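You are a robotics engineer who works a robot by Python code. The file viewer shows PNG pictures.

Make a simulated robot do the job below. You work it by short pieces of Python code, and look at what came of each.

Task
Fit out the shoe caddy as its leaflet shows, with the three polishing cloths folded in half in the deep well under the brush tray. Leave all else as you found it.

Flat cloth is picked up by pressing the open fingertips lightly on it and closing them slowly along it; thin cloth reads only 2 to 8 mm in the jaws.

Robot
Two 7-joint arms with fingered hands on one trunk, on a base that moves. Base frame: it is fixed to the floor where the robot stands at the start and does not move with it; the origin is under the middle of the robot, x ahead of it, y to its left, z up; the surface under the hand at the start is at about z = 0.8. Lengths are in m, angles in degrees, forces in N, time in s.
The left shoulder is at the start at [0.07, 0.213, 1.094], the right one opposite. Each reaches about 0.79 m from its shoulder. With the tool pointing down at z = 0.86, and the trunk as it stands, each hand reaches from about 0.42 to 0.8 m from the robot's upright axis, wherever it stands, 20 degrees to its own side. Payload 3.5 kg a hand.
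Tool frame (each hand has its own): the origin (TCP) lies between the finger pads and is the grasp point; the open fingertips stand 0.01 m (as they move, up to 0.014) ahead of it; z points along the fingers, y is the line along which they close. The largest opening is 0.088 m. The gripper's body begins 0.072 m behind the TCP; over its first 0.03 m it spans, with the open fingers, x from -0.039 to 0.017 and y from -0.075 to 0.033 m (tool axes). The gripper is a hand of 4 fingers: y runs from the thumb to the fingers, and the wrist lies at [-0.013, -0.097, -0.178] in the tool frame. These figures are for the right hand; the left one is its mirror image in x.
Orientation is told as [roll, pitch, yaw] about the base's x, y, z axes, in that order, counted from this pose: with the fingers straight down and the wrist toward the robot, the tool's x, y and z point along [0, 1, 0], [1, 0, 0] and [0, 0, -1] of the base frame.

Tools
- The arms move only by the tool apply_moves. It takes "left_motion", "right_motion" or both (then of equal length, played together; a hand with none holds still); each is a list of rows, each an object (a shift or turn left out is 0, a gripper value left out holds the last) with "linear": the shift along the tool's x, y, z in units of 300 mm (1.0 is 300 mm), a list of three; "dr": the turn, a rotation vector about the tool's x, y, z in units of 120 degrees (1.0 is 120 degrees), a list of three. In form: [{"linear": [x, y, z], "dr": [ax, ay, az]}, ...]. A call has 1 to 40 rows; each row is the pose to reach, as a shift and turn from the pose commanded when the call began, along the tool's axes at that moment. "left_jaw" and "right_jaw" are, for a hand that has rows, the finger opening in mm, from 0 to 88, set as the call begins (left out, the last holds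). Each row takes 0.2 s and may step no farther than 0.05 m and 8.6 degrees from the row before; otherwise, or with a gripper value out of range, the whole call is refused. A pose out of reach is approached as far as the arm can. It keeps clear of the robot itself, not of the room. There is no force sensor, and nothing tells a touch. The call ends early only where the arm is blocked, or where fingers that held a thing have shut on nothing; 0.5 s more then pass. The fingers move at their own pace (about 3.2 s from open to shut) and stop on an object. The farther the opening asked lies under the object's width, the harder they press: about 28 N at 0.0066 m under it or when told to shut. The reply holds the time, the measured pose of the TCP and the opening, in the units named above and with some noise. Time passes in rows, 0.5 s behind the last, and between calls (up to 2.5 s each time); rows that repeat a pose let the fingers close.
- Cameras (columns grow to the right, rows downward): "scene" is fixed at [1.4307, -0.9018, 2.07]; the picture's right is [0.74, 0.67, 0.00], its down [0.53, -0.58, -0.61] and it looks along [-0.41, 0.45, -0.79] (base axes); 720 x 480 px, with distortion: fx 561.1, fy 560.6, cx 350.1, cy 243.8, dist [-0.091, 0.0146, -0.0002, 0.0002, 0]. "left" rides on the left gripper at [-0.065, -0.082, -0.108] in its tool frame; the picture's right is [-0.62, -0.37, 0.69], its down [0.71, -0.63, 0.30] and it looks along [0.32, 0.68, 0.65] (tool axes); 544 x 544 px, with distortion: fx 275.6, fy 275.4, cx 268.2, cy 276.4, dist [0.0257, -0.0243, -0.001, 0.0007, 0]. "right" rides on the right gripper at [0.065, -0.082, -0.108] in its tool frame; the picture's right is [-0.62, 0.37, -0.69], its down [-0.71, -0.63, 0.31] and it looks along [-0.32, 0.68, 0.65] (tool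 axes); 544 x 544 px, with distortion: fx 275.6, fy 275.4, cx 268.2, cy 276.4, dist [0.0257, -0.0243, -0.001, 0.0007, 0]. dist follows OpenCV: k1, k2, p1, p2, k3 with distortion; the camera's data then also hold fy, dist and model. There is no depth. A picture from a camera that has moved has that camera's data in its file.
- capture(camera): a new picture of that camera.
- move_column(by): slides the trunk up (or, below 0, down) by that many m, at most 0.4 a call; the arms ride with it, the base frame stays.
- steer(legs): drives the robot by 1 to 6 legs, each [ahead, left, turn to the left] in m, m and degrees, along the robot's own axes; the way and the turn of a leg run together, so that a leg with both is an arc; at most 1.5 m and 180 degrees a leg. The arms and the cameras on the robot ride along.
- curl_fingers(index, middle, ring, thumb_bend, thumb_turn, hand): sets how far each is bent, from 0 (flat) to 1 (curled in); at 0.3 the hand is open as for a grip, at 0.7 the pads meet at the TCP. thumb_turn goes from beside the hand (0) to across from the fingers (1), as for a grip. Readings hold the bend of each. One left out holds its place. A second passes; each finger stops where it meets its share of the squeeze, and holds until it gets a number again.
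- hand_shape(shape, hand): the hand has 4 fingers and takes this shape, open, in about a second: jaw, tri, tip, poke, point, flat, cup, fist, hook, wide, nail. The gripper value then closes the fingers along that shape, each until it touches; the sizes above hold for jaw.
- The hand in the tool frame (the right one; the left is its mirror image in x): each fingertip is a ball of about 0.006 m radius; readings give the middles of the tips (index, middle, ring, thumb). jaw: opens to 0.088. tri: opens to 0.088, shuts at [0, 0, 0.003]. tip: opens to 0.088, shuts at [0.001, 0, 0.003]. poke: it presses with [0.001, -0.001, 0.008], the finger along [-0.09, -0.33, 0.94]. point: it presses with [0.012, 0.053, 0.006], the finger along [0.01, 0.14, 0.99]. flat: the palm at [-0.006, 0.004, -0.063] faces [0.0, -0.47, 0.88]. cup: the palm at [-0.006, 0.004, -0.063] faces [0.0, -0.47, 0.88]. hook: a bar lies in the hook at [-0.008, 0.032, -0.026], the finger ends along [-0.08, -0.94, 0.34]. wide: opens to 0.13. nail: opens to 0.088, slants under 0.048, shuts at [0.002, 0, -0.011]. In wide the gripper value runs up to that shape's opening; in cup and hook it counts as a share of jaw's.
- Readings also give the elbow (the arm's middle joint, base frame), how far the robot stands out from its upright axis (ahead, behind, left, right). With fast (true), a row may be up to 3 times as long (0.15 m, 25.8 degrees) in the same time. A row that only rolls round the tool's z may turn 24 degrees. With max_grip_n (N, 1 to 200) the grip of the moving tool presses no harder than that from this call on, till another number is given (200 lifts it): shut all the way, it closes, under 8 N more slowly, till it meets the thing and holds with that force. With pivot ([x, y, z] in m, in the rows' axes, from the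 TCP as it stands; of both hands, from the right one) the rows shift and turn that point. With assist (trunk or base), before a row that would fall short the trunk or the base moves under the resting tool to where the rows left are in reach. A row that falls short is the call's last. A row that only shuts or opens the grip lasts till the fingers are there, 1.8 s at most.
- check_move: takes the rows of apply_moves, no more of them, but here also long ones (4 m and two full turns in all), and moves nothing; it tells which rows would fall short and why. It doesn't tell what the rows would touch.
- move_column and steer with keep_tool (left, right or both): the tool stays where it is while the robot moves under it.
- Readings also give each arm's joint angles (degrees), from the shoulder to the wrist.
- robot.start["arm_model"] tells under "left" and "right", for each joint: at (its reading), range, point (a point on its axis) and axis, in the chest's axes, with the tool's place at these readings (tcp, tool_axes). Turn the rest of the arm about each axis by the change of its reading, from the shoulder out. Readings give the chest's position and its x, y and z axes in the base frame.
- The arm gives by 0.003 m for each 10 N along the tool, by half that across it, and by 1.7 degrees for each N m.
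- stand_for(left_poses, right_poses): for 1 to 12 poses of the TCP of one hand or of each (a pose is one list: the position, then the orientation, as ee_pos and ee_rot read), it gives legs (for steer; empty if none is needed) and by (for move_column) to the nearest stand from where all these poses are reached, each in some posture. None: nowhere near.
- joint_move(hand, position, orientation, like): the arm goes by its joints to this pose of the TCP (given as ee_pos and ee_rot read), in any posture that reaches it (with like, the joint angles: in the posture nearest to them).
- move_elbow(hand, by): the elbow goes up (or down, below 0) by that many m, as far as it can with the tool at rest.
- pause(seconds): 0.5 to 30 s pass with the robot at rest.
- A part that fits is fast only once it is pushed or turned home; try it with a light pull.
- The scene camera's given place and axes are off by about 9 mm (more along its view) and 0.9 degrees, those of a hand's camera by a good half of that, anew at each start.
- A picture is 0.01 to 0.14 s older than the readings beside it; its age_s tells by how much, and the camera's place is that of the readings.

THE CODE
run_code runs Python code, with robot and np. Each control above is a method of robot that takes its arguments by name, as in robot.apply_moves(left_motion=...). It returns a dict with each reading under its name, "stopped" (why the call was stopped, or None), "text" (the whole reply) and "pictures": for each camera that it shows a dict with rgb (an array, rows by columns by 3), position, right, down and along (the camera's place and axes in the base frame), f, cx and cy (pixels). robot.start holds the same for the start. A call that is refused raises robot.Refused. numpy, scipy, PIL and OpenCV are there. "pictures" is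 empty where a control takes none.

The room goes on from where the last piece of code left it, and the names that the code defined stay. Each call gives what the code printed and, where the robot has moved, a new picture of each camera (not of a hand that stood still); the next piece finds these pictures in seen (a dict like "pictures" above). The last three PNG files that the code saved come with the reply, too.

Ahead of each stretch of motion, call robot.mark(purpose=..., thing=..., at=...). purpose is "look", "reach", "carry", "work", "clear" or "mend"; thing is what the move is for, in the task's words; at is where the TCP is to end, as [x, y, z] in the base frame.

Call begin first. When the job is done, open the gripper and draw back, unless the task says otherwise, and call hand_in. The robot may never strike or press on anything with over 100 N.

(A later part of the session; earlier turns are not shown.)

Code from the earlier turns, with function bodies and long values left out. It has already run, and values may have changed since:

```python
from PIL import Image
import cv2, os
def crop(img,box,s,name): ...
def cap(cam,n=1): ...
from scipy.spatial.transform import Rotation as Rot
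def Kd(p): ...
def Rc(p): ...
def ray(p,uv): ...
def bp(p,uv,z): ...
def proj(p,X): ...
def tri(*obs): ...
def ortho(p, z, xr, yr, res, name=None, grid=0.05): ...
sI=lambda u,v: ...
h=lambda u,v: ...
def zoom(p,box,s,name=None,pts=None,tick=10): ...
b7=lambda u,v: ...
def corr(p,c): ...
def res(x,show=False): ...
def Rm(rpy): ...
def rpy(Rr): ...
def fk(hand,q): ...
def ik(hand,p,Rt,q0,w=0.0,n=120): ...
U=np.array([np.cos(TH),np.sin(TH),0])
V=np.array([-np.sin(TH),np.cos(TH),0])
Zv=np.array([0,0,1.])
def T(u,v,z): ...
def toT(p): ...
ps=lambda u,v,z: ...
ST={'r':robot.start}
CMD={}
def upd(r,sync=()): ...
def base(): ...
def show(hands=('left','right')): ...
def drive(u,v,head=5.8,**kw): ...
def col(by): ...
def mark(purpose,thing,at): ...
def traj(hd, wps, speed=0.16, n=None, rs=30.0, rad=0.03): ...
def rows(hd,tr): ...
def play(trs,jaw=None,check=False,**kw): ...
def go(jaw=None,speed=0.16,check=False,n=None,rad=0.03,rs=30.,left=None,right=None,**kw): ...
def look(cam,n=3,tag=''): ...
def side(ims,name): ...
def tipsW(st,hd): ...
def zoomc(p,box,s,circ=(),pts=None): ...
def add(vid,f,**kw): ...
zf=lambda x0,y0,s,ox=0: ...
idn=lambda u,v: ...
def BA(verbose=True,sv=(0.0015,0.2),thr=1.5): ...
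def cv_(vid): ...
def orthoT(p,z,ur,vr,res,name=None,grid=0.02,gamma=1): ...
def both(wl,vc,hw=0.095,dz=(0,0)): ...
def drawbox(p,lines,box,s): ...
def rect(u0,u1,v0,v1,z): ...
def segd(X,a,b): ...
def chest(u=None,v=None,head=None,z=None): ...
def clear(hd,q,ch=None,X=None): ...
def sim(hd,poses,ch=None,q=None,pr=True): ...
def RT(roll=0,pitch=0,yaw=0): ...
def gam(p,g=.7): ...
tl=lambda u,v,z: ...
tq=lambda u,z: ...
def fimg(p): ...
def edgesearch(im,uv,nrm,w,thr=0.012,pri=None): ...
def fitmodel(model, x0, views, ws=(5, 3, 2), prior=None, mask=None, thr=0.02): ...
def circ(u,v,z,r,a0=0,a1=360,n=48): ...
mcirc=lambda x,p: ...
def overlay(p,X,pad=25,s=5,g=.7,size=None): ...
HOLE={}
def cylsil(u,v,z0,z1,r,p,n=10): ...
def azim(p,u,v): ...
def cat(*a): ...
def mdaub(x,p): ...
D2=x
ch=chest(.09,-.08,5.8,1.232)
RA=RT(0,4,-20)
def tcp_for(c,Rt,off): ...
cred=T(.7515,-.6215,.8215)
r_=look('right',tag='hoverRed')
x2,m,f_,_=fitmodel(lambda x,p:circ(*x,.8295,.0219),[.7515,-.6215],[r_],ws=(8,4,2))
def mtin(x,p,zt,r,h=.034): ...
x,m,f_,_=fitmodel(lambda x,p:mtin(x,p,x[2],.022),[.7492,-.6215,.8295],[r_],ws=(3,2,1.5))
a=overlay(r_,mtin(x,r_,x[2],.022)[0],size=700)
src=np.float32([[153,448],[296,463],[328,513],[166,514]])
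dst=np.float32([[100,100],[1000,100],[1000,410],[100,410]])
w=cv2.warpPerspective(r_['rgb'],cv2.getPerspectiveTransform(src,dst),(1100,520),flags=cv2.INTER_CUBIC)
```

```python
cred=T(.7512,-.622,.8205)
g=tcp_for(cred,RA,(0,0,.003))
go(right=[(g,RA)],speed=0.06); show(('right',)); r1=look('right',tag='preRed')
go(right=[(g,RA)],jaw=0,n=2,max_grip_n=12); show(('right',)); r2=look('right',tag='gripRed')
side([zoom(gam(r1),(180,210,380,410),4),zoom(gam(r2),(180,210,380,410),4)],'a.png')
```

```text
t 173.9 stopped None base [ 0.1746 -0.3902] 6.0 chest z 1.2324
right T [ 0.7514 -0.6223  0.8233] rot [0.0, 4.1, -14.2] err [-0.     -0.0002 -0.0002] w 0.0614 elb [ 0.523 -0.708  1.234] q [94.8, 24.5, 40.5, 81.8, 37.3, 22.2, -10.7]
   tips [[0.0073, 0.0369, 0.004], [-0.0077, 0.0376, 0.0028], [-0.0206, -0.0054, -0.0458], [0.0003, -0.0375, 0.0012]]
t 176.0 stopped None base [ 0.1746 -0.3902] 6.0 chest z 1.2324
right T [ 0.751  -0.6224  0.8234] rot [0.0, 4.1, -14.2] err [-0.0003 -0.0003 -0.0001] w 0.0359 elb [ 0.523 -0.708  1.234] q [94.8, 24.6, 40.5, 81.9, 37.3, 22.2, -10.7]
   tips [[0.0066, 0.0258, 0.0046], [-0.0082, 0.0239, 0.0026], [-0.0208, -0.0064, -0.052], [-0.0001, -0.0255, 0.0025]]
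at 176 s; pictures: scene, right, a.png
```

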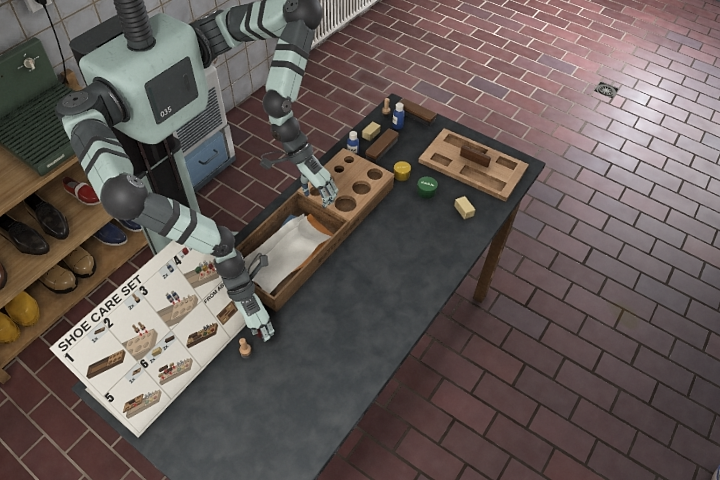

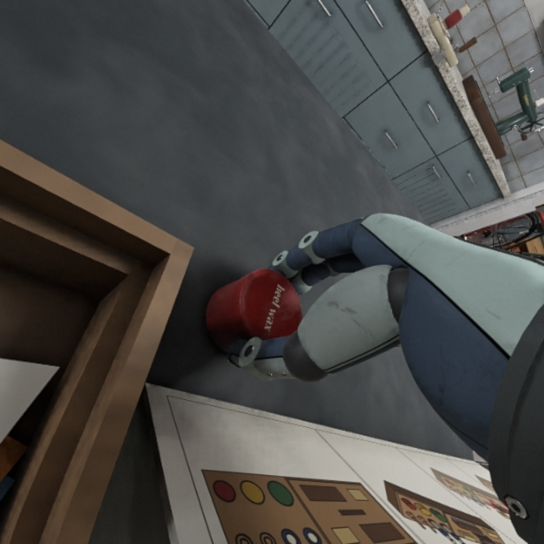

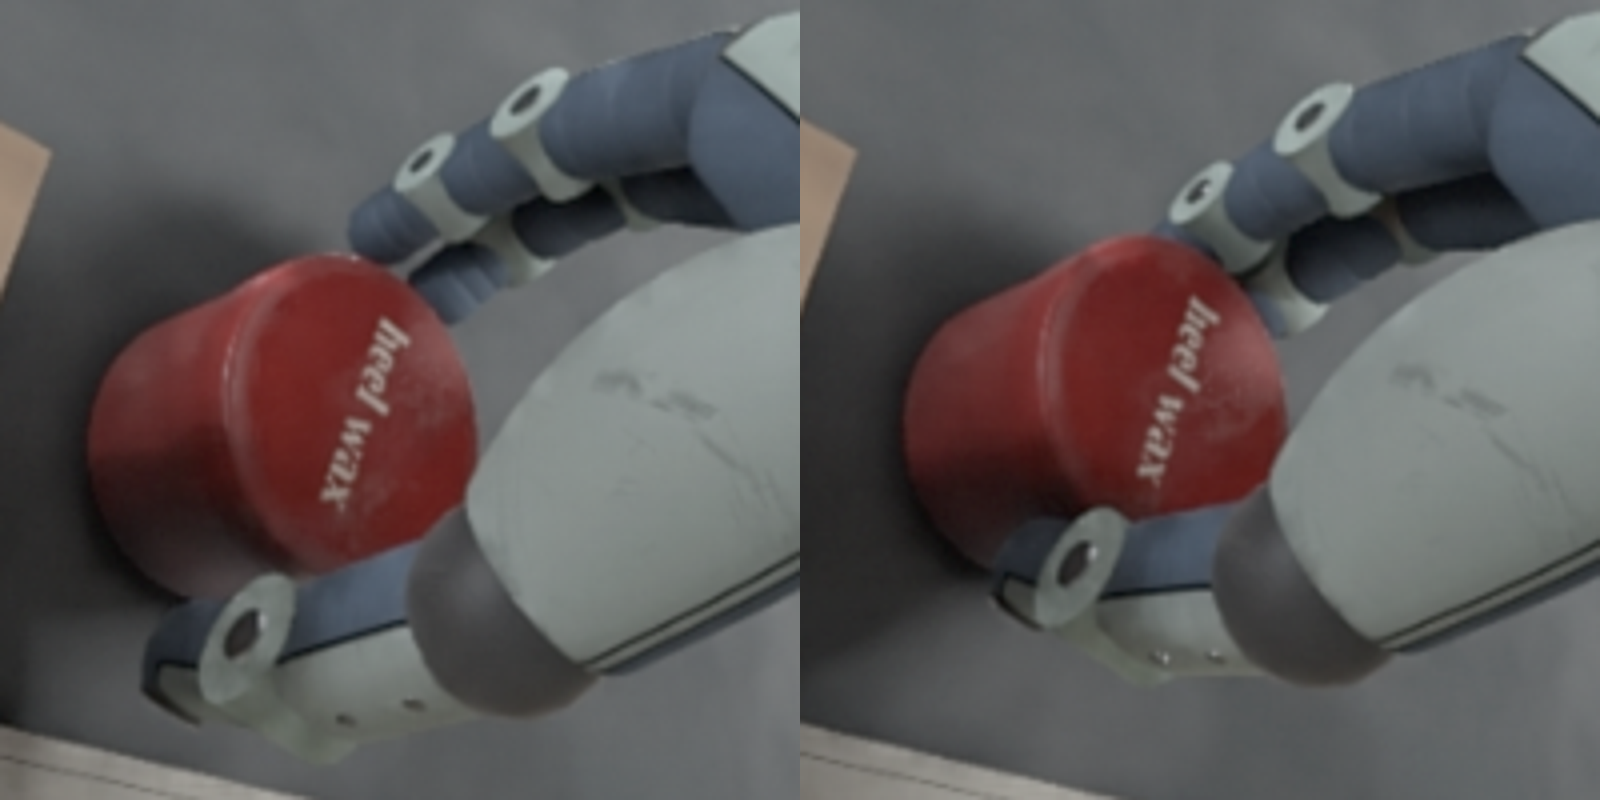

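```python
mark('carry','red tin',T(.745,-.69,1.08))
go(right=[(g+[0,0,.10],RA),(T(.745,-.69,1.08),RT(0,4,0))],speed=0.14); show(('right',))
mark('reach','dauber',T(.763,-.695,.855))
upd(robot.hand_shape(shape='tri',hand='left')); print(ST['r']['left_fingertips'])
drive(.26,-.53,-6); show()
RB=RT(0,4,-30); cd=T(.7633,-.6952,.8535)
sim('left',[(tcp_for(cd,RB,(0,0,.003))+[0,0,.04],RB),(tcp_for(cd,RB,(0,0,.003)),RB)])
go(left=[(tcp_for(cd,RB,(0,0,.003))+[0,0,.08],RB),(tcp_for(cd,RB,(0,0,.003))+[0,0,.035],RB)],jaw=36,speed=0.12); show()
l=look('left',tag='hoverD2'); s_=look('scene',3,'hoverD2')
print(clear('left',ST['r']['left_joint angles']))
x,m,f_,_=fitmodel(lambda x,p:mdaub([x[0],x[1],.0075,.014],p),D2[:2],[l],ws=(8,4,2),prior=[.003,.003]); print(x,m,f_)
overlay(l,mdaub([*x,.0075,.014],l)[0],pad=50,size=800).save('a.png')
```

```text
t 179.7 stopped None base [ 0.1746 -0.3902] 6.0 chest z 1.2324
right T [ 0.7445 -0.6896  1.0797] rot [0.2, 4.2, 5.8] err [-0.0005  0.0004 -0.0003] w 0.0359 elb [ 0.42 -0.8   1.37] q [133.8, 45.5, 41.7, 96.2, 49.0, -3.5, -41.1]
   tips [[0.0066, 0.0258, 0.0046], [-0.0082, 0.0239, 0.0026], [-0.0208, -0.0037, -0.0556], [-0.0001, -0.0255, 0.0025]]
[[-0.0069, 0.0487, 0.0024], [0.0068, 0.0486, 0.0029], [0.0208, -0.0072, -0.0431], [0.0003, -0.0508, 0.0015]]
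t 182.7 stopped None base [ 0.2652 -0.5281] -6.0 chest z 1.2325
left T [ 0.7738 -0.5489  0.9695] rot [0.1, -0.1, -6.2] err [0. 0. 0.] w 0.0802 elb [ 0.645 -0.334  1.354] q [118.4, 15.4, 48.2, 113.6, 51.0, 24.4, 2.6]
   tips [[-0.0069, 0.0487, 0.0024], [0.0072, 0.0502, 0.0033], [0.0217, -0.0058, -0.0459], [0.0003, -0.0508, 0.0015]]
right T [ 0.7567 -0.9414  1.0789] rot [0.2, 4.2, -6.3] err [0. 0. 0.] w 0.0359 elb [ 0.416 -0.981  1.37 ] q [133.8, 45.5, 41.7, 96.3, 48.9, -3.4, -41.1]
   tips [[0.0066, 0.0258, 0.0046], [-0.0082, 0.0239, 0.0026], [-0.0208, -0.0037, -0.0556], [-0.0001, -0.0255, 0.0025]]
left [ 0.763 -0.695  0.896] e 0.0 [103.  -6.  49.  84.  40.  15. -17.] elb [ 0.65 -0.45  1.28] clr [0.213 0.107 0.089 0.072 0.061]
left [ 0.763 -0.695  0.856] e 0.0 [ 97.  -7.  46.  79.  36.  17. -19.] elb [ 0.65 -0.45  1.25] clr [0.19  0.089 0.069 0.052 0.041]
t 185.4 stopped None base [ 0.2652 -0.528 ] -6.0 chest z 1.2334
left T [ 0.763  -0.6947  0.8918] rot [0.1, 3.8, -23.9] err [-0.0005  0.0006  0.0003] w 0.0359 elb [ 0.645 -0.446  1.279] q [102.7, -6.1, 48.5, 84.0, 39.2, 15.6, -16.2]
   tips [[-0.0074, 0.0229, 0.0026], [0.0073, 0.0243, 0.0031], [0.0209, -0.0063, -0.0472], [0.0004, -0.0247, 0.0017]]
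right T [ 0.7568 -0.9405  1.0793] rot [0.0, 4.0, -6.2] err [0.0001 0.0009 0.0004] w 0.0359 elb [ 0.417 -0.981  1.37 ] q [133.7, 45.5, 41.6, 96.5, 48.8, -3.0, -41.0]
   tips [[0.0066, 0.0258, 0.0046], [-0.0082, 0.0239, 0.0026], [-0.0208, -0.0037, -0.0556], [-0.0001, -0.0255, 0.0025]]
[0.212 0.103 0.084 0.068 0.058]
[ 0.7579 -0.6916] 0.26540639726782594 0.8
at 185 s; pictures: scene, right, left, a.png
```

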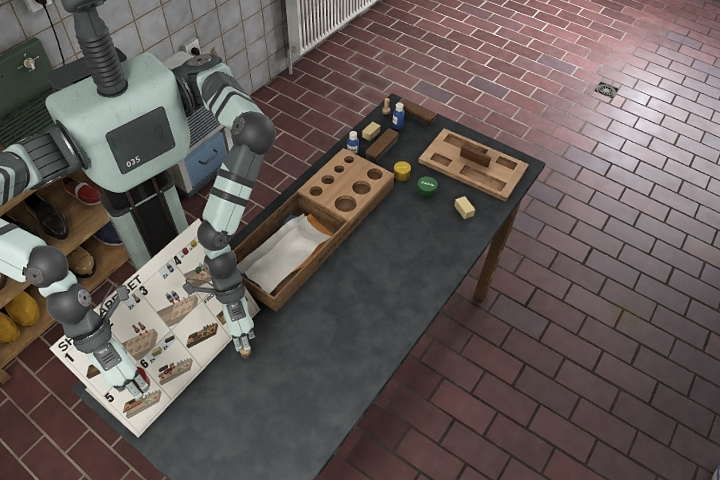

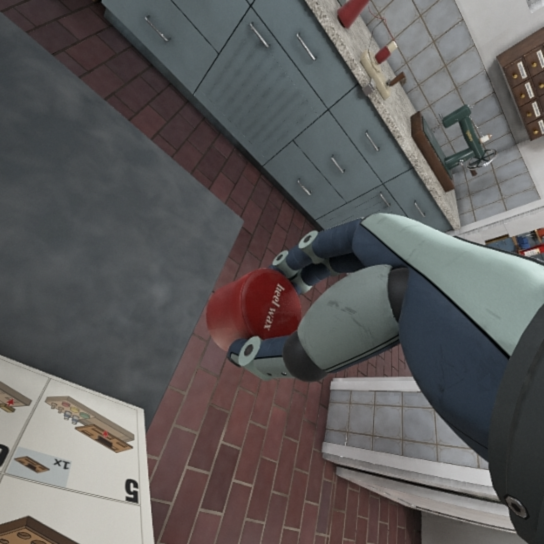

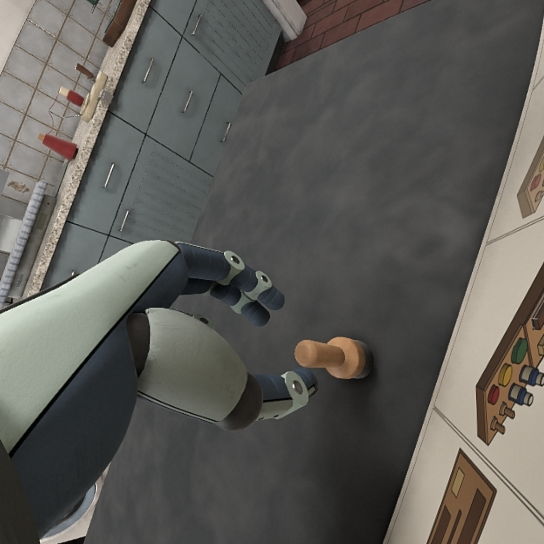

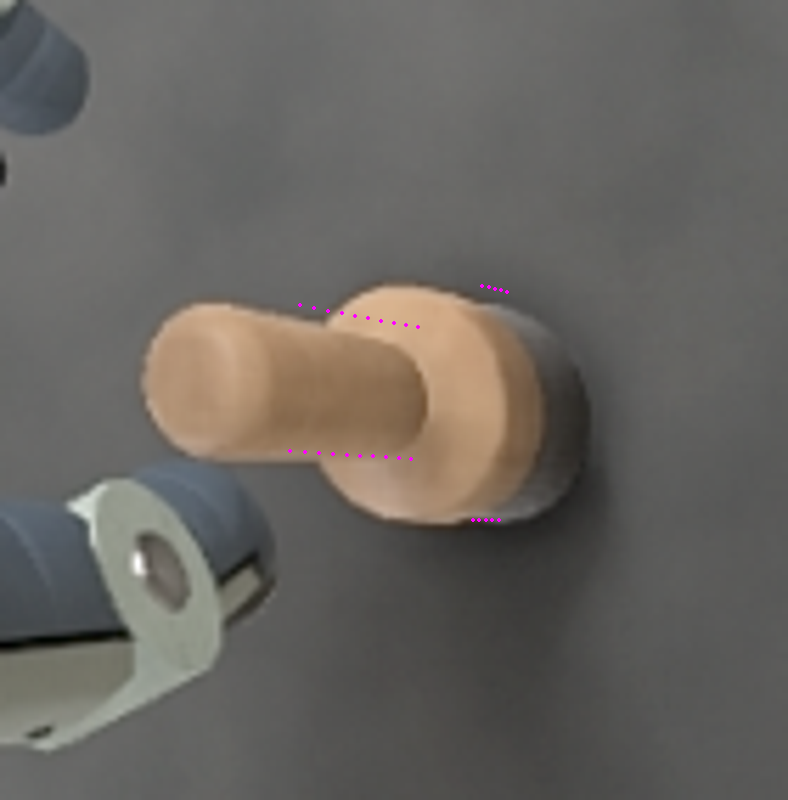

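```python
def tilt(Xt,c,tu,tv):
    X,Tn=Xt; Rr=Rot.from_rotvec(tu*V-tv*U).as_matrix(); return (X-c)@Rr.T+c,Tn@Rr.T
def daub(u,v,z0,p,H=.068,h1=.014,h2=.026,rh=.0075,rb=.014,top=True):
    a=azim(p,u,v); parts=[cylsil(u,v,z0+h2+.016,z0+H-.004,rh,p,8),circ(u,v,z0+h1,rb-.0002,a-85,a+85,16),circ(u,v,z0+h2-.001,rb,a+85,a+135,5),circ(u,v,z0+h2-.001,rb,a-135,a-85,5),cylsil(u,v,z0+h1+.002,z0+h2-.002,rb,p,3),circ(u,v,z0+h2,rh,a-70,a+70,8)]
    if top: parts.append(circ(u,v,z0+H-.0008,rh-.0005,a+100,a+260,12))
    return cat(*parts)
v19=cv_(19); v13=cv_(13); Sx=cv_(0); v1=cv_(1)
def md(x,p):
    k=0 if p is l else 2 if p is not v1 else 4
    return daub(x[k],x[k+1],.796,p,*x[6:])
x,m,f_,_=fitmodel(md,[.7635,-.695,.7633,-.6952,.5276,.2637,.068,.014,.026,.0075,.014],[l,v19,v13,Sx,v1],ws=(6,4,2,1.5),prior=[.01]*6+[.003,.003,.003,.001,.001]); print(x,m,f_); DD=x[6:]
side([overlay(p,md(x,p)[0],size=420,pad=15) for p in(l,v19,v13,v1)],'a.png'); D2=x[:2]; D1=x[4:6]
```

```text
[ 0.7595 -0.6938  0.7618 -0.6936  0.5271  0.263   0.0701  0.0166  0.0278  0.0079  0.0139] 0.2623362970549609 0.8530465949820788
at 185 s; pictures: a.png
```

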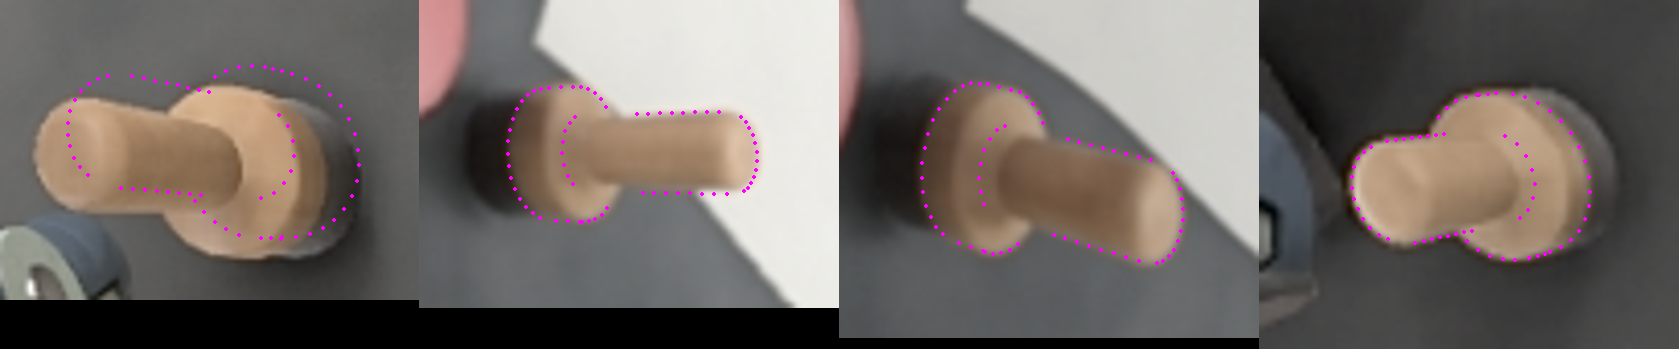

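```python
def daub(u,v,z0,p,H=.070,h1=.0166,h2=.0278,rh=.0077,rb=.014,top=True):
    a=azim(p,u,v); parts=[cylsil(u,v,z0+h2+.018,z0+H-.004,rh,p,8),circ(u,v,z0+h1,rb-.0002,a-85,a+85,16),circ(u,v,z0+h2-.001,rb,a+85,a+130,5),circ(u,v,z0+h2-.001,rb,a-130,a-85,5),cylsil(u,v,z0+h1+.002,z0+h2-.002,rb,p,3)]
    if top: parts.append(circ(u,v,z0+H-.0008,rh-.0005,a+100,a+260,12))
    return cat(*parts)
t0=toT(bp(l,(305.5,353),.865)); print(t0)
x,m,f_,_=fitmodel(lambda x,p:daub(x[0],x[1],.796,p),t0[:2],[l],ws=(4,2,1.5)); print(x,m,f_)
x3,m,f_,_=fitmodel(lambda x,p:daub(x[0],x[1],x[2],p),[*x,.796],[l],ws=(2,1.5)); print(x3,m,f_)
Xt=tipsW(ST['r'],'left')
side([overlay(l,daub(*x,.796,l)[0],size=600,pad=15),zoomc(gam(l),(220,260,380,420),5,[(proj(l,q),.006*275/np.linalg.norm(q-l['position']),(0,255,0,255)) for q in Xt]),zoomc(s_,(225,320,270,370),14,[(proj(s_,q),2.3,(0,255,0,255)) for q in Xt],proj(s_,daub(*x,.796,s_)[0]))],'a.png')
```

```text
[ 0.7626 -0.6886  0.865 ]
[ 0.7636 -0.6885] 0.25579557111722745 0.864406779661017
[ 0.7627 -0.6888  0.7976] 0.2251645241471129 0.9661016949152542
at 185 s; pictures: none, as the robot has not moved
```

```python
side([overlay(l,daub(*x,.796,l)[0],size=500,pad=15),zoomc(gam(l),(220,260,380,420),4,[(proj(l,q),.006*275/np.linalg.norm(q-l['position']),(0,255,0,255)) for q in Xt]),zoomc(s_,(225,320,270,370),12,[(proj(s_,q),2.3,(0,255,0,255)) for q in Xt],proj(s_,daub(*D2,.796,s_)[0]))],'a.png')
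print(toT(Xt))
```

```text
[[ 0.779  -0.7123  0.8877]
 [ 0.7875 -0.7002  0.8871]
 [ 0.7706 -0.675   0.9394]
 [ 0.7417 -0.682   0.8917]]
at 185 s; pictures: a.png
```

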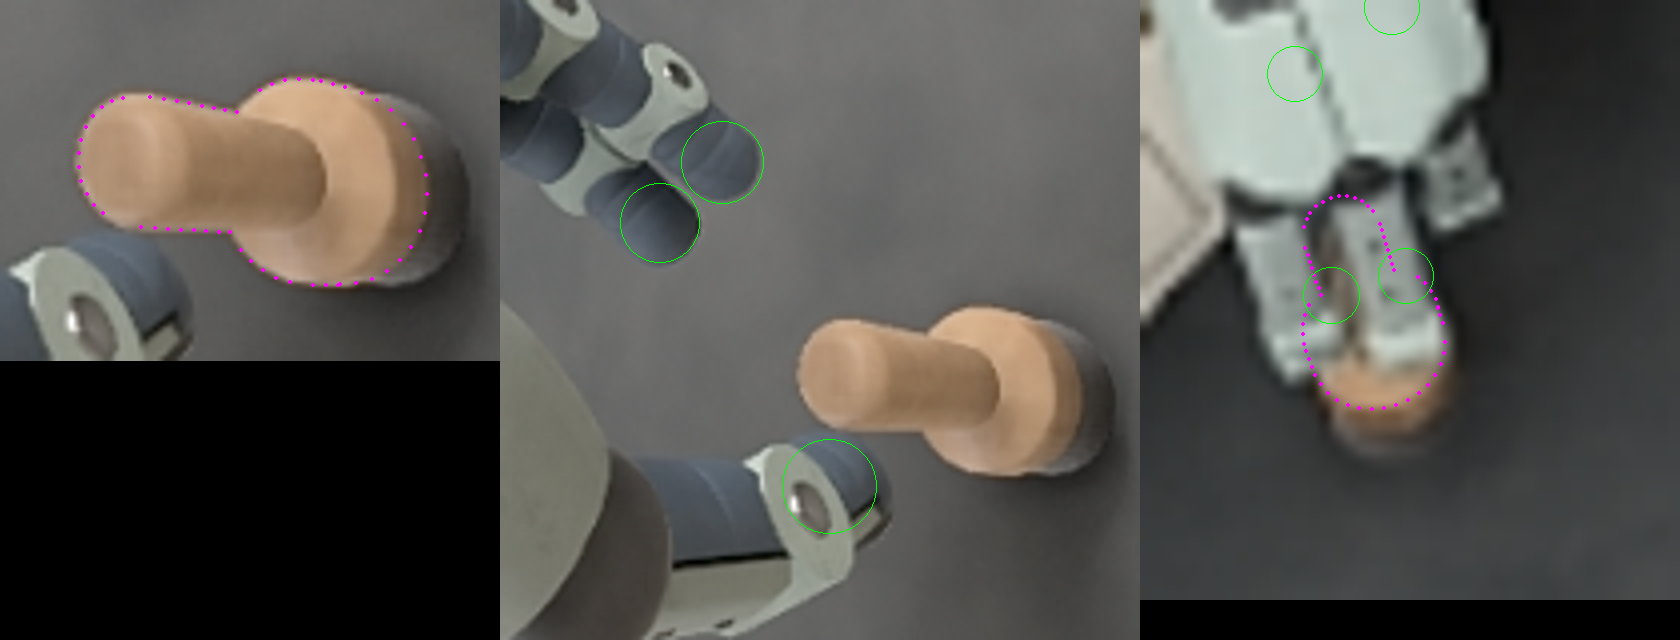

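```python
cd=T(.7630,-.6888,.854); g=tcp_for(cd,RB,(0,0.0005,.003))
go(left=[(g+[0,0,.025],RB),(g,RB)],speed=0.05); show(('left',)); l1=look('left',tag='preD2')
go(left=[(g,RB)],jaw=0,n=2,max_grip_n=8); show(('left',)); l2=look('left',tag='gripD2')
side([zoom(gam(l1),(200,230,380,410),4),zoom(gam(l2),(200,230,380,410),4)],'a.png')
```

```text
t 186.6 stopped None base [ 0.2652 -0.528 ] -6.0 chest z 1.2334
left T [ 0.7628 -0.6882  0.857 ] rot [0.2, 3.9, -24.4] err [ 0.      0.0005 -0.    ] w 0.0359 elb [ 0.647 -0.448  1.255] q [98.2, -6.5, 45.3, 81.5, 35.5, 17.7, -18.2]
   tips [[-0.0074, 0.0229, 0.0026], [0.0073, 0.0243, 0.0031], [0.0209, -0.0063, -0.0472], [0.0004, -0.0247, 0.0017]]
t 188.9 stopped None base [ 0.2652 -0.528 ] -6.0 chest z 1.2334
left T [ 0.7629 -0.6882  0.8573] rot [0.2, 3.8, -24.4] err [0.0001 0.0004 0.0003] w 0.009 elb [ 0.647 -0.448  1.255] q [98.3, -6.5, 45.3, 81.6, 35.6, 17.7, -18.1]
   tips [[-0.0069, 0.0097, 0.0033], [0.0073, 0.0069, 0.0044], [0.0213, -0.0052, -0.0501], [-0.0019, -0.0137, 0.0016]]
at 189 s; pictures: scene, left, a.png
```

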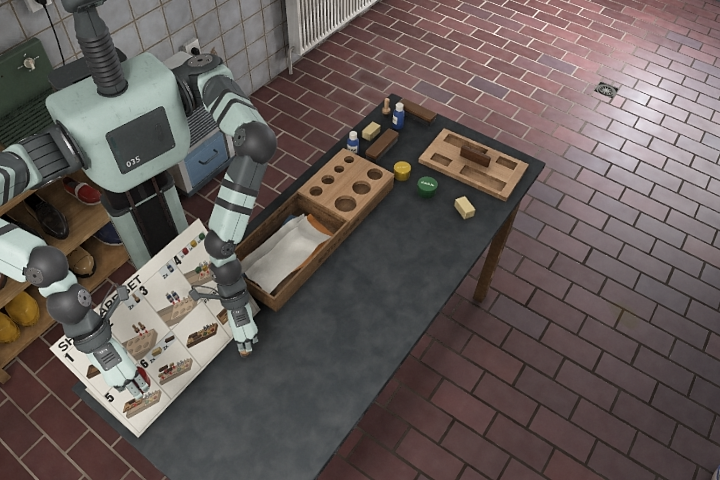

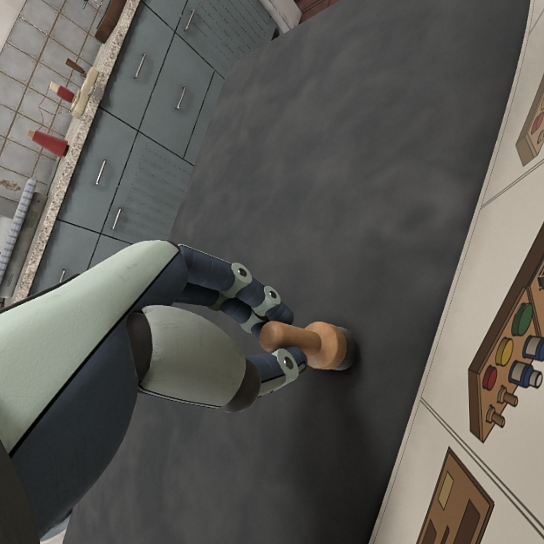

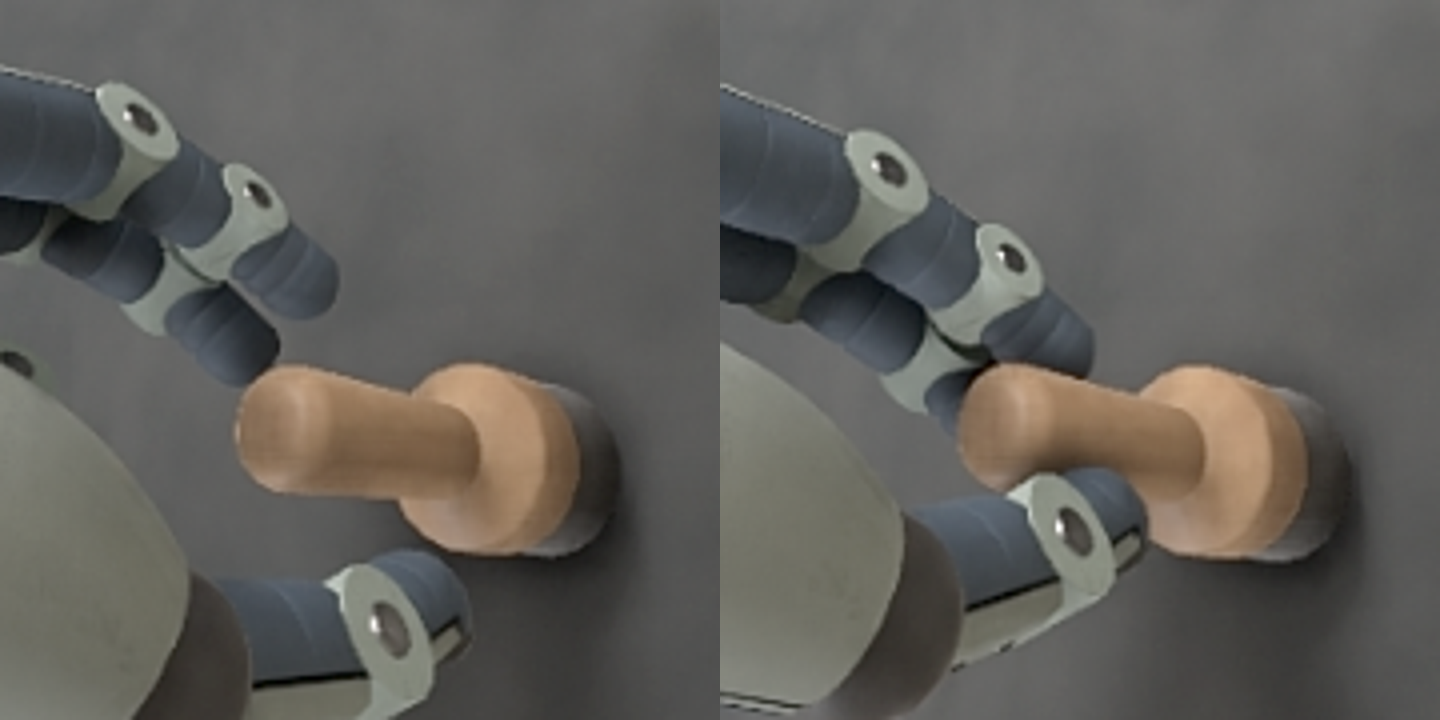

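```python
def held(hd,p,X):  # world point -> tool frame of that picture's readings
    st=p['st']; return Rm(st[hd+'_ee_rot']).T@(X-np.array(st[hd+'_ee_pos']))
x3,m,f_,_=fitmodel(lambda x,p:daub(x[0],x[1],x[2],p),[.763,-.6888,.797],[l1],ws=(3,2,1.5)); print('pre',x3,m,f_)
mark('carry','dauber',T(.5966,-.095,.89))
go(left=[(g+[0,0,.16],RB)],speed=0.13)
drive(.09,-.08,5.8); show()
RC=RT(0,4,-18); off=held('left',l1,T(*x3)); print(off)
go(left=[(tcp_for(T(.5966,-.095,.885),RC,off),RC)],speed=0.12); show(('left',))
l=look('left',tag='overD2'); r_=look('right',tag='overD2'); s_=look('scene',4,'overD2')
```

```text
pre [ 0.7622 -0.6886  0.7968] 0.21843104690815052 0.9
t 194.6 stopped None base [ 0.0905 -0.0789] 5.7 chest z 1.2325
left T [ 0.6091 -0.1307  1.0173] rot [0.1, 3.8, -12.7] err [0. 0. 0.] w 0.0078 elb [0.421 0.108 1.365] q [119.7, -0.5, 56.5, 92.8, 46.7, 4.4, -13.4]
   tips [[-0.0073, 0.01, 0.003], [0.0089, 0.0057, 0.0036], [0.0209, -0.0038, -0.055], [-0.0002, -0.0122, 0.0023]]
right T [ 0.6549 -0.3795  1.0798] rot [0.1, 4.1, 5.5] err [0. 0. 0.] w 0.0364 elb [ 0.329 -0.488  1.37 ] q [133.8, 45.5, 41.6, 96.1, 48.8, -3.4, -41.1]
   tips [[0.0066, 0.0258, 0.0046], [-0.0088, 0.0226, 0.0032], [-0.0204, -0.0035, -0.055], [0.0022, -0.0246, 0.0029]]
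[-0.0009  0.0038  0.0601]
t 196.0 stopped None base [ 0.0905 -0.0789] 5.6 chest z 1.2325
left T [ 0.5968 -0.0943  0.9451] rot [0.1, 3.9, -12.2] err [-0.0004  0.     -0.0001] w 0.0083 elb [0.437 0.128 1.33 ] q [112.8, 2.9, 49.9, 98.6, 40.9, 15.2, -13.8]
   tips [[-0.0073, 0.01, 0.003], [0.0089, 0.0057, 0.0036], [0.0209, -0.0038, -0.055], [-0.0002, -0.0122, 0.0023]]
at 196 s; pictures: scene, right, left
```

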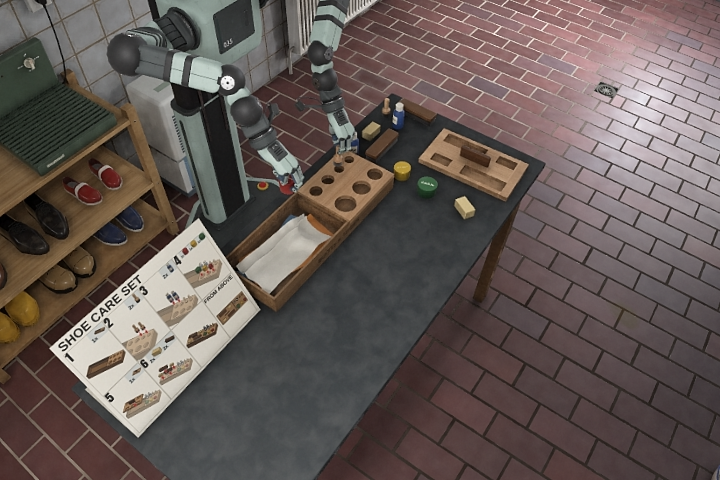

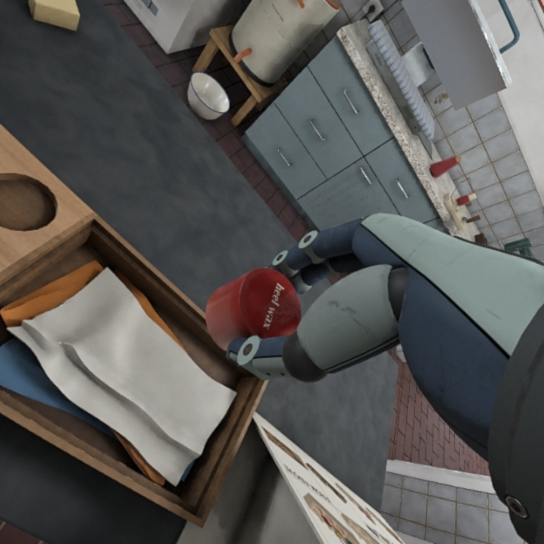

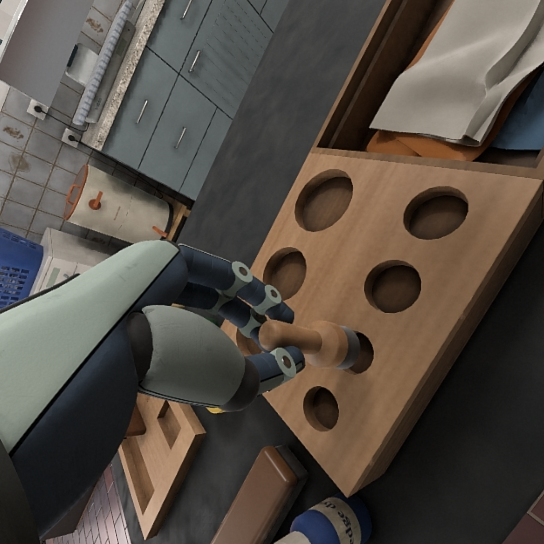

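```python
HN=['holeD1','holeD2','holeB1','holeB2','holeRed','holeYel','holeGrn']
ZT=0.8588
# joint refinement of the hole pattern over several views, each with its own small pose change
def rigid(Xt,y,c=T(.64,-.12,ZT)):
    X,Tn=Xt; Rr=Rot.from_rotvec(y[3:6]).as_matrix(); return (X-c)@Rr.T+c+T(*y[:3]),Tn@Rr.T
vsH=[(l,['holeD1','holeB1','holeB2','holeGrn']),(cv_(2),HN),(cv_(1),['holeRed','holeYel']),(cv_(82),['holeRed','holeYel']),(cv_(0),HN)]
def mh(x,p):
    k=[i for i,(q,_) in enumerate(vsH) if q is p][0]; H=x[:21].reshape(7,3)
    return rigid(cat(*[circ(H[HN.index(n),0],H[HN.index(n),1],ZT,H[HN.index(n),2],n=36) for n in vsH[k][1]]),x[21+6*k:27+6*k])
x0=np.r_[np.array([HOLE[n][[0,1,3]] for n in HN]).ravel(),np.zeros(30)]
x,m,f_,_=fitmodel(mh,x0,[q for q,_ in vsH],ws=(9,5,3,2),prior=np.r_[[.001]*21,np.tile([.004]*3+[.005]*3,4),[.0005]*3+[.001]*3]); print(m,f_); print(x[:21].reshape(7,3)); print(x[21:].reshape(-1,6))
HP={n:x[3*i:3*i+3] for i,n in enumerate(HN)}
def fitcad(p,vis,y0=None,ws=(8,4,2,1.5)):
    mod=lambda y,q:rigid(cat(*[circ(HP[n][0],HP[n][1],ZT,HP[n][2],n=36) for n in vis]),y)
    y,m,f_,_=fitmodel(mod,np.zeros(6) if y0 is None else y0,[p],ws=ws,prior=[.004]*3+[.003]*3)
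    print('caddy',y,round(m,2),round(f_,2)); return y,mod(y,p)[0]
def holeat(n,y): return toT(rigid((T(HP[n][0],HP[n][1],ZT)[None],Zv[None]),y)[0][0])
y,Xc=fitcad(l,['holeD1','holeB1','holeB2','holeGrn'],x[21:27]); print('hole',holeat('holeD2',y))
def mdt(x,p): return tilt(daub(x[0],x[1],x[2],p),T(x[0],x[1],x[2]),x[3],x[4])
xd,m,f_,_=fitmodel(mdt,[.5966,-.095,.885,0,0],[l],ws=(5,3,1.5),prior=[.003,.003,.001,.04,.04]); print('dauber',xd,m,f_)
overlay(l,np.r_[Xc,mdt(xd,l)[0],rigid(circ(*HP['holeD2'][:2],ZT,HP['holeD2'][2]),y)[0]],size=1300,pad=10).save('a.png')
```

```text
0.15159909715699377 0.990487514863258
[[ 0.596  -0.0446  0.0154]
 [ 0.5965 -0.0949  0.0152]
 [ 0.597  -0.1504  0.0194]
 [ 0.5975 -0.2078  0.0195]
 [ 0.695  -0.0477  0.0234]
 [ 0.6955 -0.1162  0.0274]
 [ 0.6961 -0.1949  0.0314]]
[[ 0.0003  0.0017  0.0019 -0.0009 -0.0017 -0.0002]
 [ 0.0004 -0.0001 -0.0005 -0.0008  0.0019 -0.0003]
 [ 0.0003  0.0008  0.0002  0.0004 -0.0005  0.0005]
 [-0.0014  0.0031  0.0019 -0.0004 -0.0008 -0.0003]
 [-0.0001  0.0001  0.0001  0.     -0.      0.    ]]
caddy [ 0.0003  0.0017  0.0018 -0.001  -0.0019 -0.0004] 0.16 0.99
hole [ 0.5969 -0.0932  0.8605]
dauber [ 0.5937 -0.097   0.8832  0.0884  0.0358] 0.26739190078877 0.7857142857142857
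at 196 s; pictures: a.png
```

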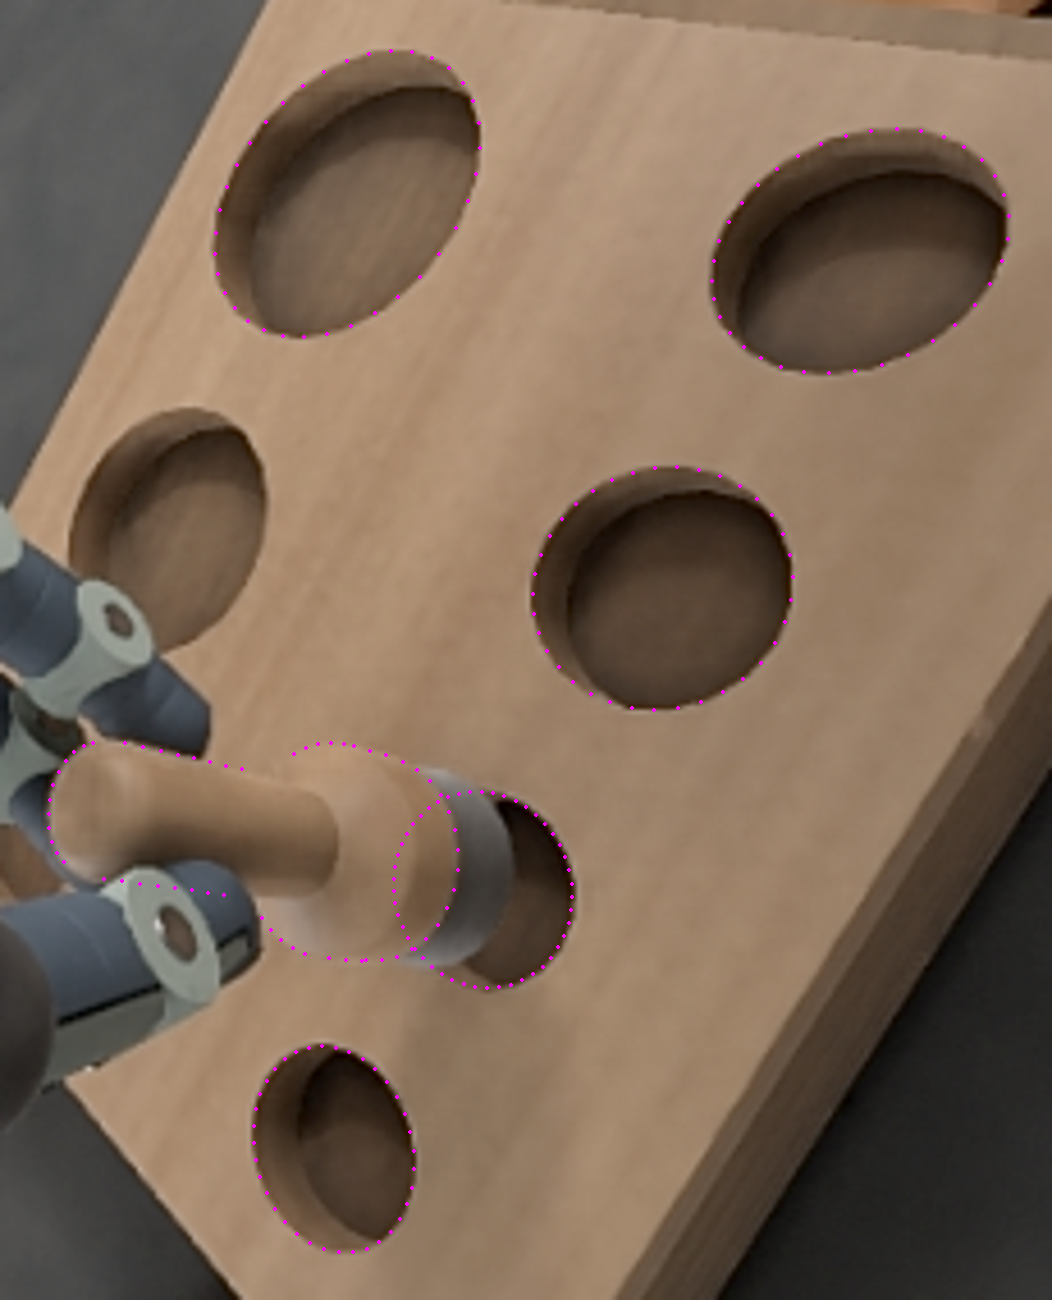

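```python
def daub2(u,v,z0,p,rbr=.0135,H=.070,h1=.0166,h2=.0278,rh=.0077,rb=.014):
    a=azim(p,u,v); S_=cylsil(u,v,z0+h2+.018,z0+H-.004,rh,p,8)
    return cat((S_[0][:8],S_[1][:8]) if p['cam']=='left' else S_,circ(u,v,z0+h1,rb-.0002,a-75,a+75,16),circ(u,v,z0+.0005,rbr,a-85,a+85,20),cylsil(u,v,z0+.002,z0+h1-.004,rbr,p,4),circ(u,v,z0+H-.0008,rh-.0005,a+100,a+260,12))
xx,m,f_,_=fitmodel(lambda x,p:daub2(*x3,p,x[0]),[.0135],[l1],ws=(3,2,1.5),thr=.008); print('bristle r',xx,m,f_)
RBR=xx[0]
def mdt(x,p): return tilt(daub2(x[0],x[1],x[2],p,RBR),T(x[0],x[1],x[2]),x[3],x[4])
xg,m,f_,_=fitmodel(mdt,[*x3,0,0],[l2],ws=(3,2,1.5),prior=[.003,.003,.0003,.04,.04],thr=.008); print('at grip',xg,m,f_)
xd,m,f_,_=fitmodel(mdt,[.5966,-.095,.885,0,0],[l],ws=(3,2,1.5),prior=[.003,.003,.0003,.04,.04]); print('now',xd,m,f_)
side([zoom(gam(l2),(245,305,380,385),6,None,proj(l2,mdt(xg,l2)[0])),zoom(gam(l),(245,305,380,385),6,None,proj(l,mdt(xd,l)[0]))],'a.png')
zoom(s_,(315,130,365,185),16,'b.png')
```

```text
bristle r [0.0135] 0.25043772271269216 0.7619047619047619
at grip [ 0.7594 -0.6889  0.8008 -0.0152 -0.0125] 0.22536020665798429 0.9117647058823529
now [ 0.5981 -0.0946  0.885  -0.0147 -0.0172] 0.23328940207301557 0.875
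at 196 s; pictures: a.png, b.png
```

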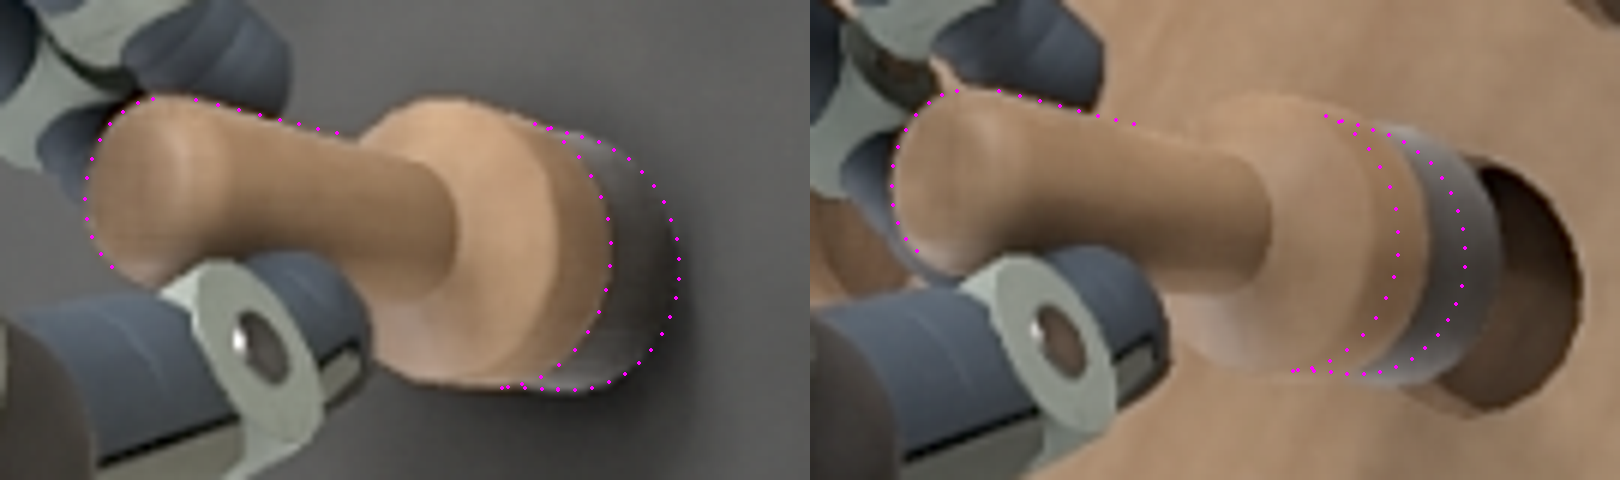

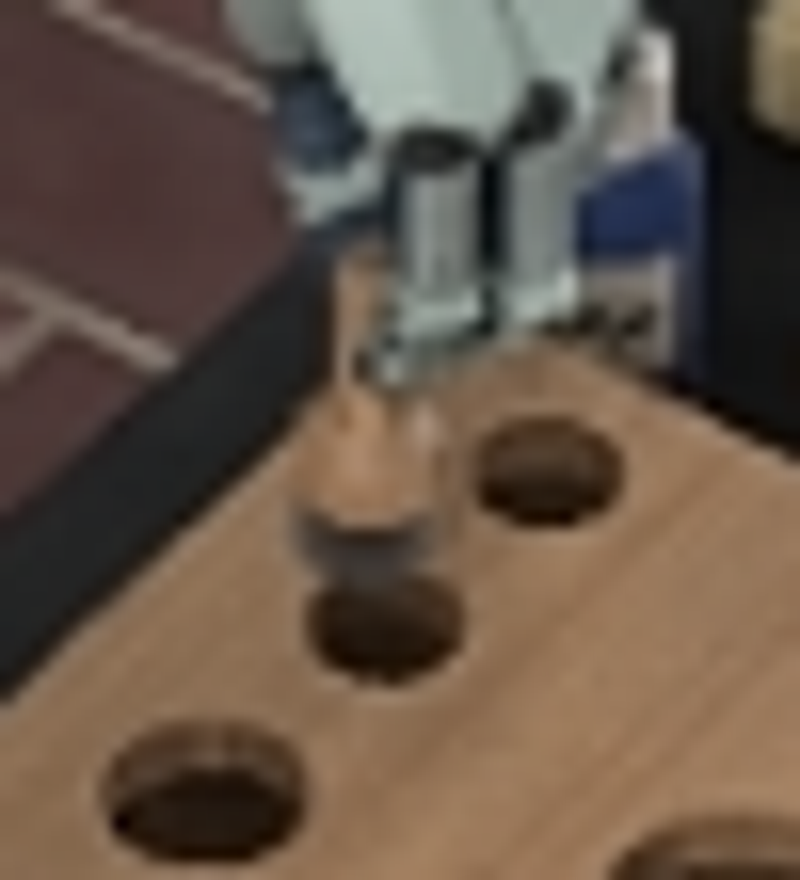

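```python
off=held('left',l2,T(*xg[:3])); print(off)
def now(hd,off,p=None):
    st=p['st'] if p else ST['r']; return toT(np.array(st[hd+'_ee_pos'])+Rm(st[hd+'_ee_rot'])@off)
xd,m,f_,_=fitmodel(mdt,[*now('left',off),0,0],[l],ws=(3,2,1.5),prior=[.003,.003,.002,.03,.03]); print('now',xd,m,f_)
hl=holeat('holeD2',y); d=hl+[0,0,.003]-xd[:3]; print('move',d)
p0=CMD['left'][0]
go(left=[(p0+T(d[0],d[1],d[2]*.5),RC),(p0+T(*d),RC)],speed=0.04); show(('left',))
l=look('left',tag='rimD2'); s_=look('scene',4,'rimD2')
y,Xc=fitcad(l,['holeD1','holeB1','holeB2'],y); hl=holeat('holeD2',y); print('hole',hl)
xd,m,f_,_=fitmodel(mdt,[*(xd[:3]+d),*xd[3:]],[l],ws=(2,1.5),prior=[.003,.003,.002,.03,.03]); print('now',xd,m,f_,'diff',xd[:3]-hl)
side([zoom(gam(l),(245,290,400,400),6,None,proj(l,np.r_[mdt(xd,l)[0],circ(*hl,HP['holeD2'][2])[0]])),zoom(s_,(320,145,360,185),16)],'a.png')
```

```text
[-0.0025  0.0012  0.0565]
now [ 0.5926 -0.0974  0.889   0.015   0.0012] 0.17350361256528532 0.9508196721311475
move [ 0.0043  0.0042 -0.0254]
t 197.4 stopped None base [ 0.0905 -0.0789] 5.7 chest z 1.2325
left T [ 0.6012 -0.0903  0.9196] rot [0.1, 3.9, -12.1] err [-0.0004 -0.0002 -0.0002] w 0.0083 elb [0.442 0.125 1.313] q [109.4, 2.4, 47.6, 96.4, 38.3, 17.1, -15.6]
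   tips [[-0.0073, 0.01, 0.003], [0.0089, 0.0057, 0.0036], [0.0209, -0.0038, -0.055], [-0.0002, -0.0122, 0.0023]]
caddy [-0.0001  0.0018  0.0017 -0.0009 -0.0027 -0.0003] 0.19 0.98
hole [ 0.5964 -0.0931  0.8603]
now [ 0.5965 -0.0935  0.8632  0.0212  0.0052] 0.19155437034035216 0.9523809523809523 diff [ 0.0001 -0.0004  0.0028]
at 197 s; pictures: scene, left, a.png
```

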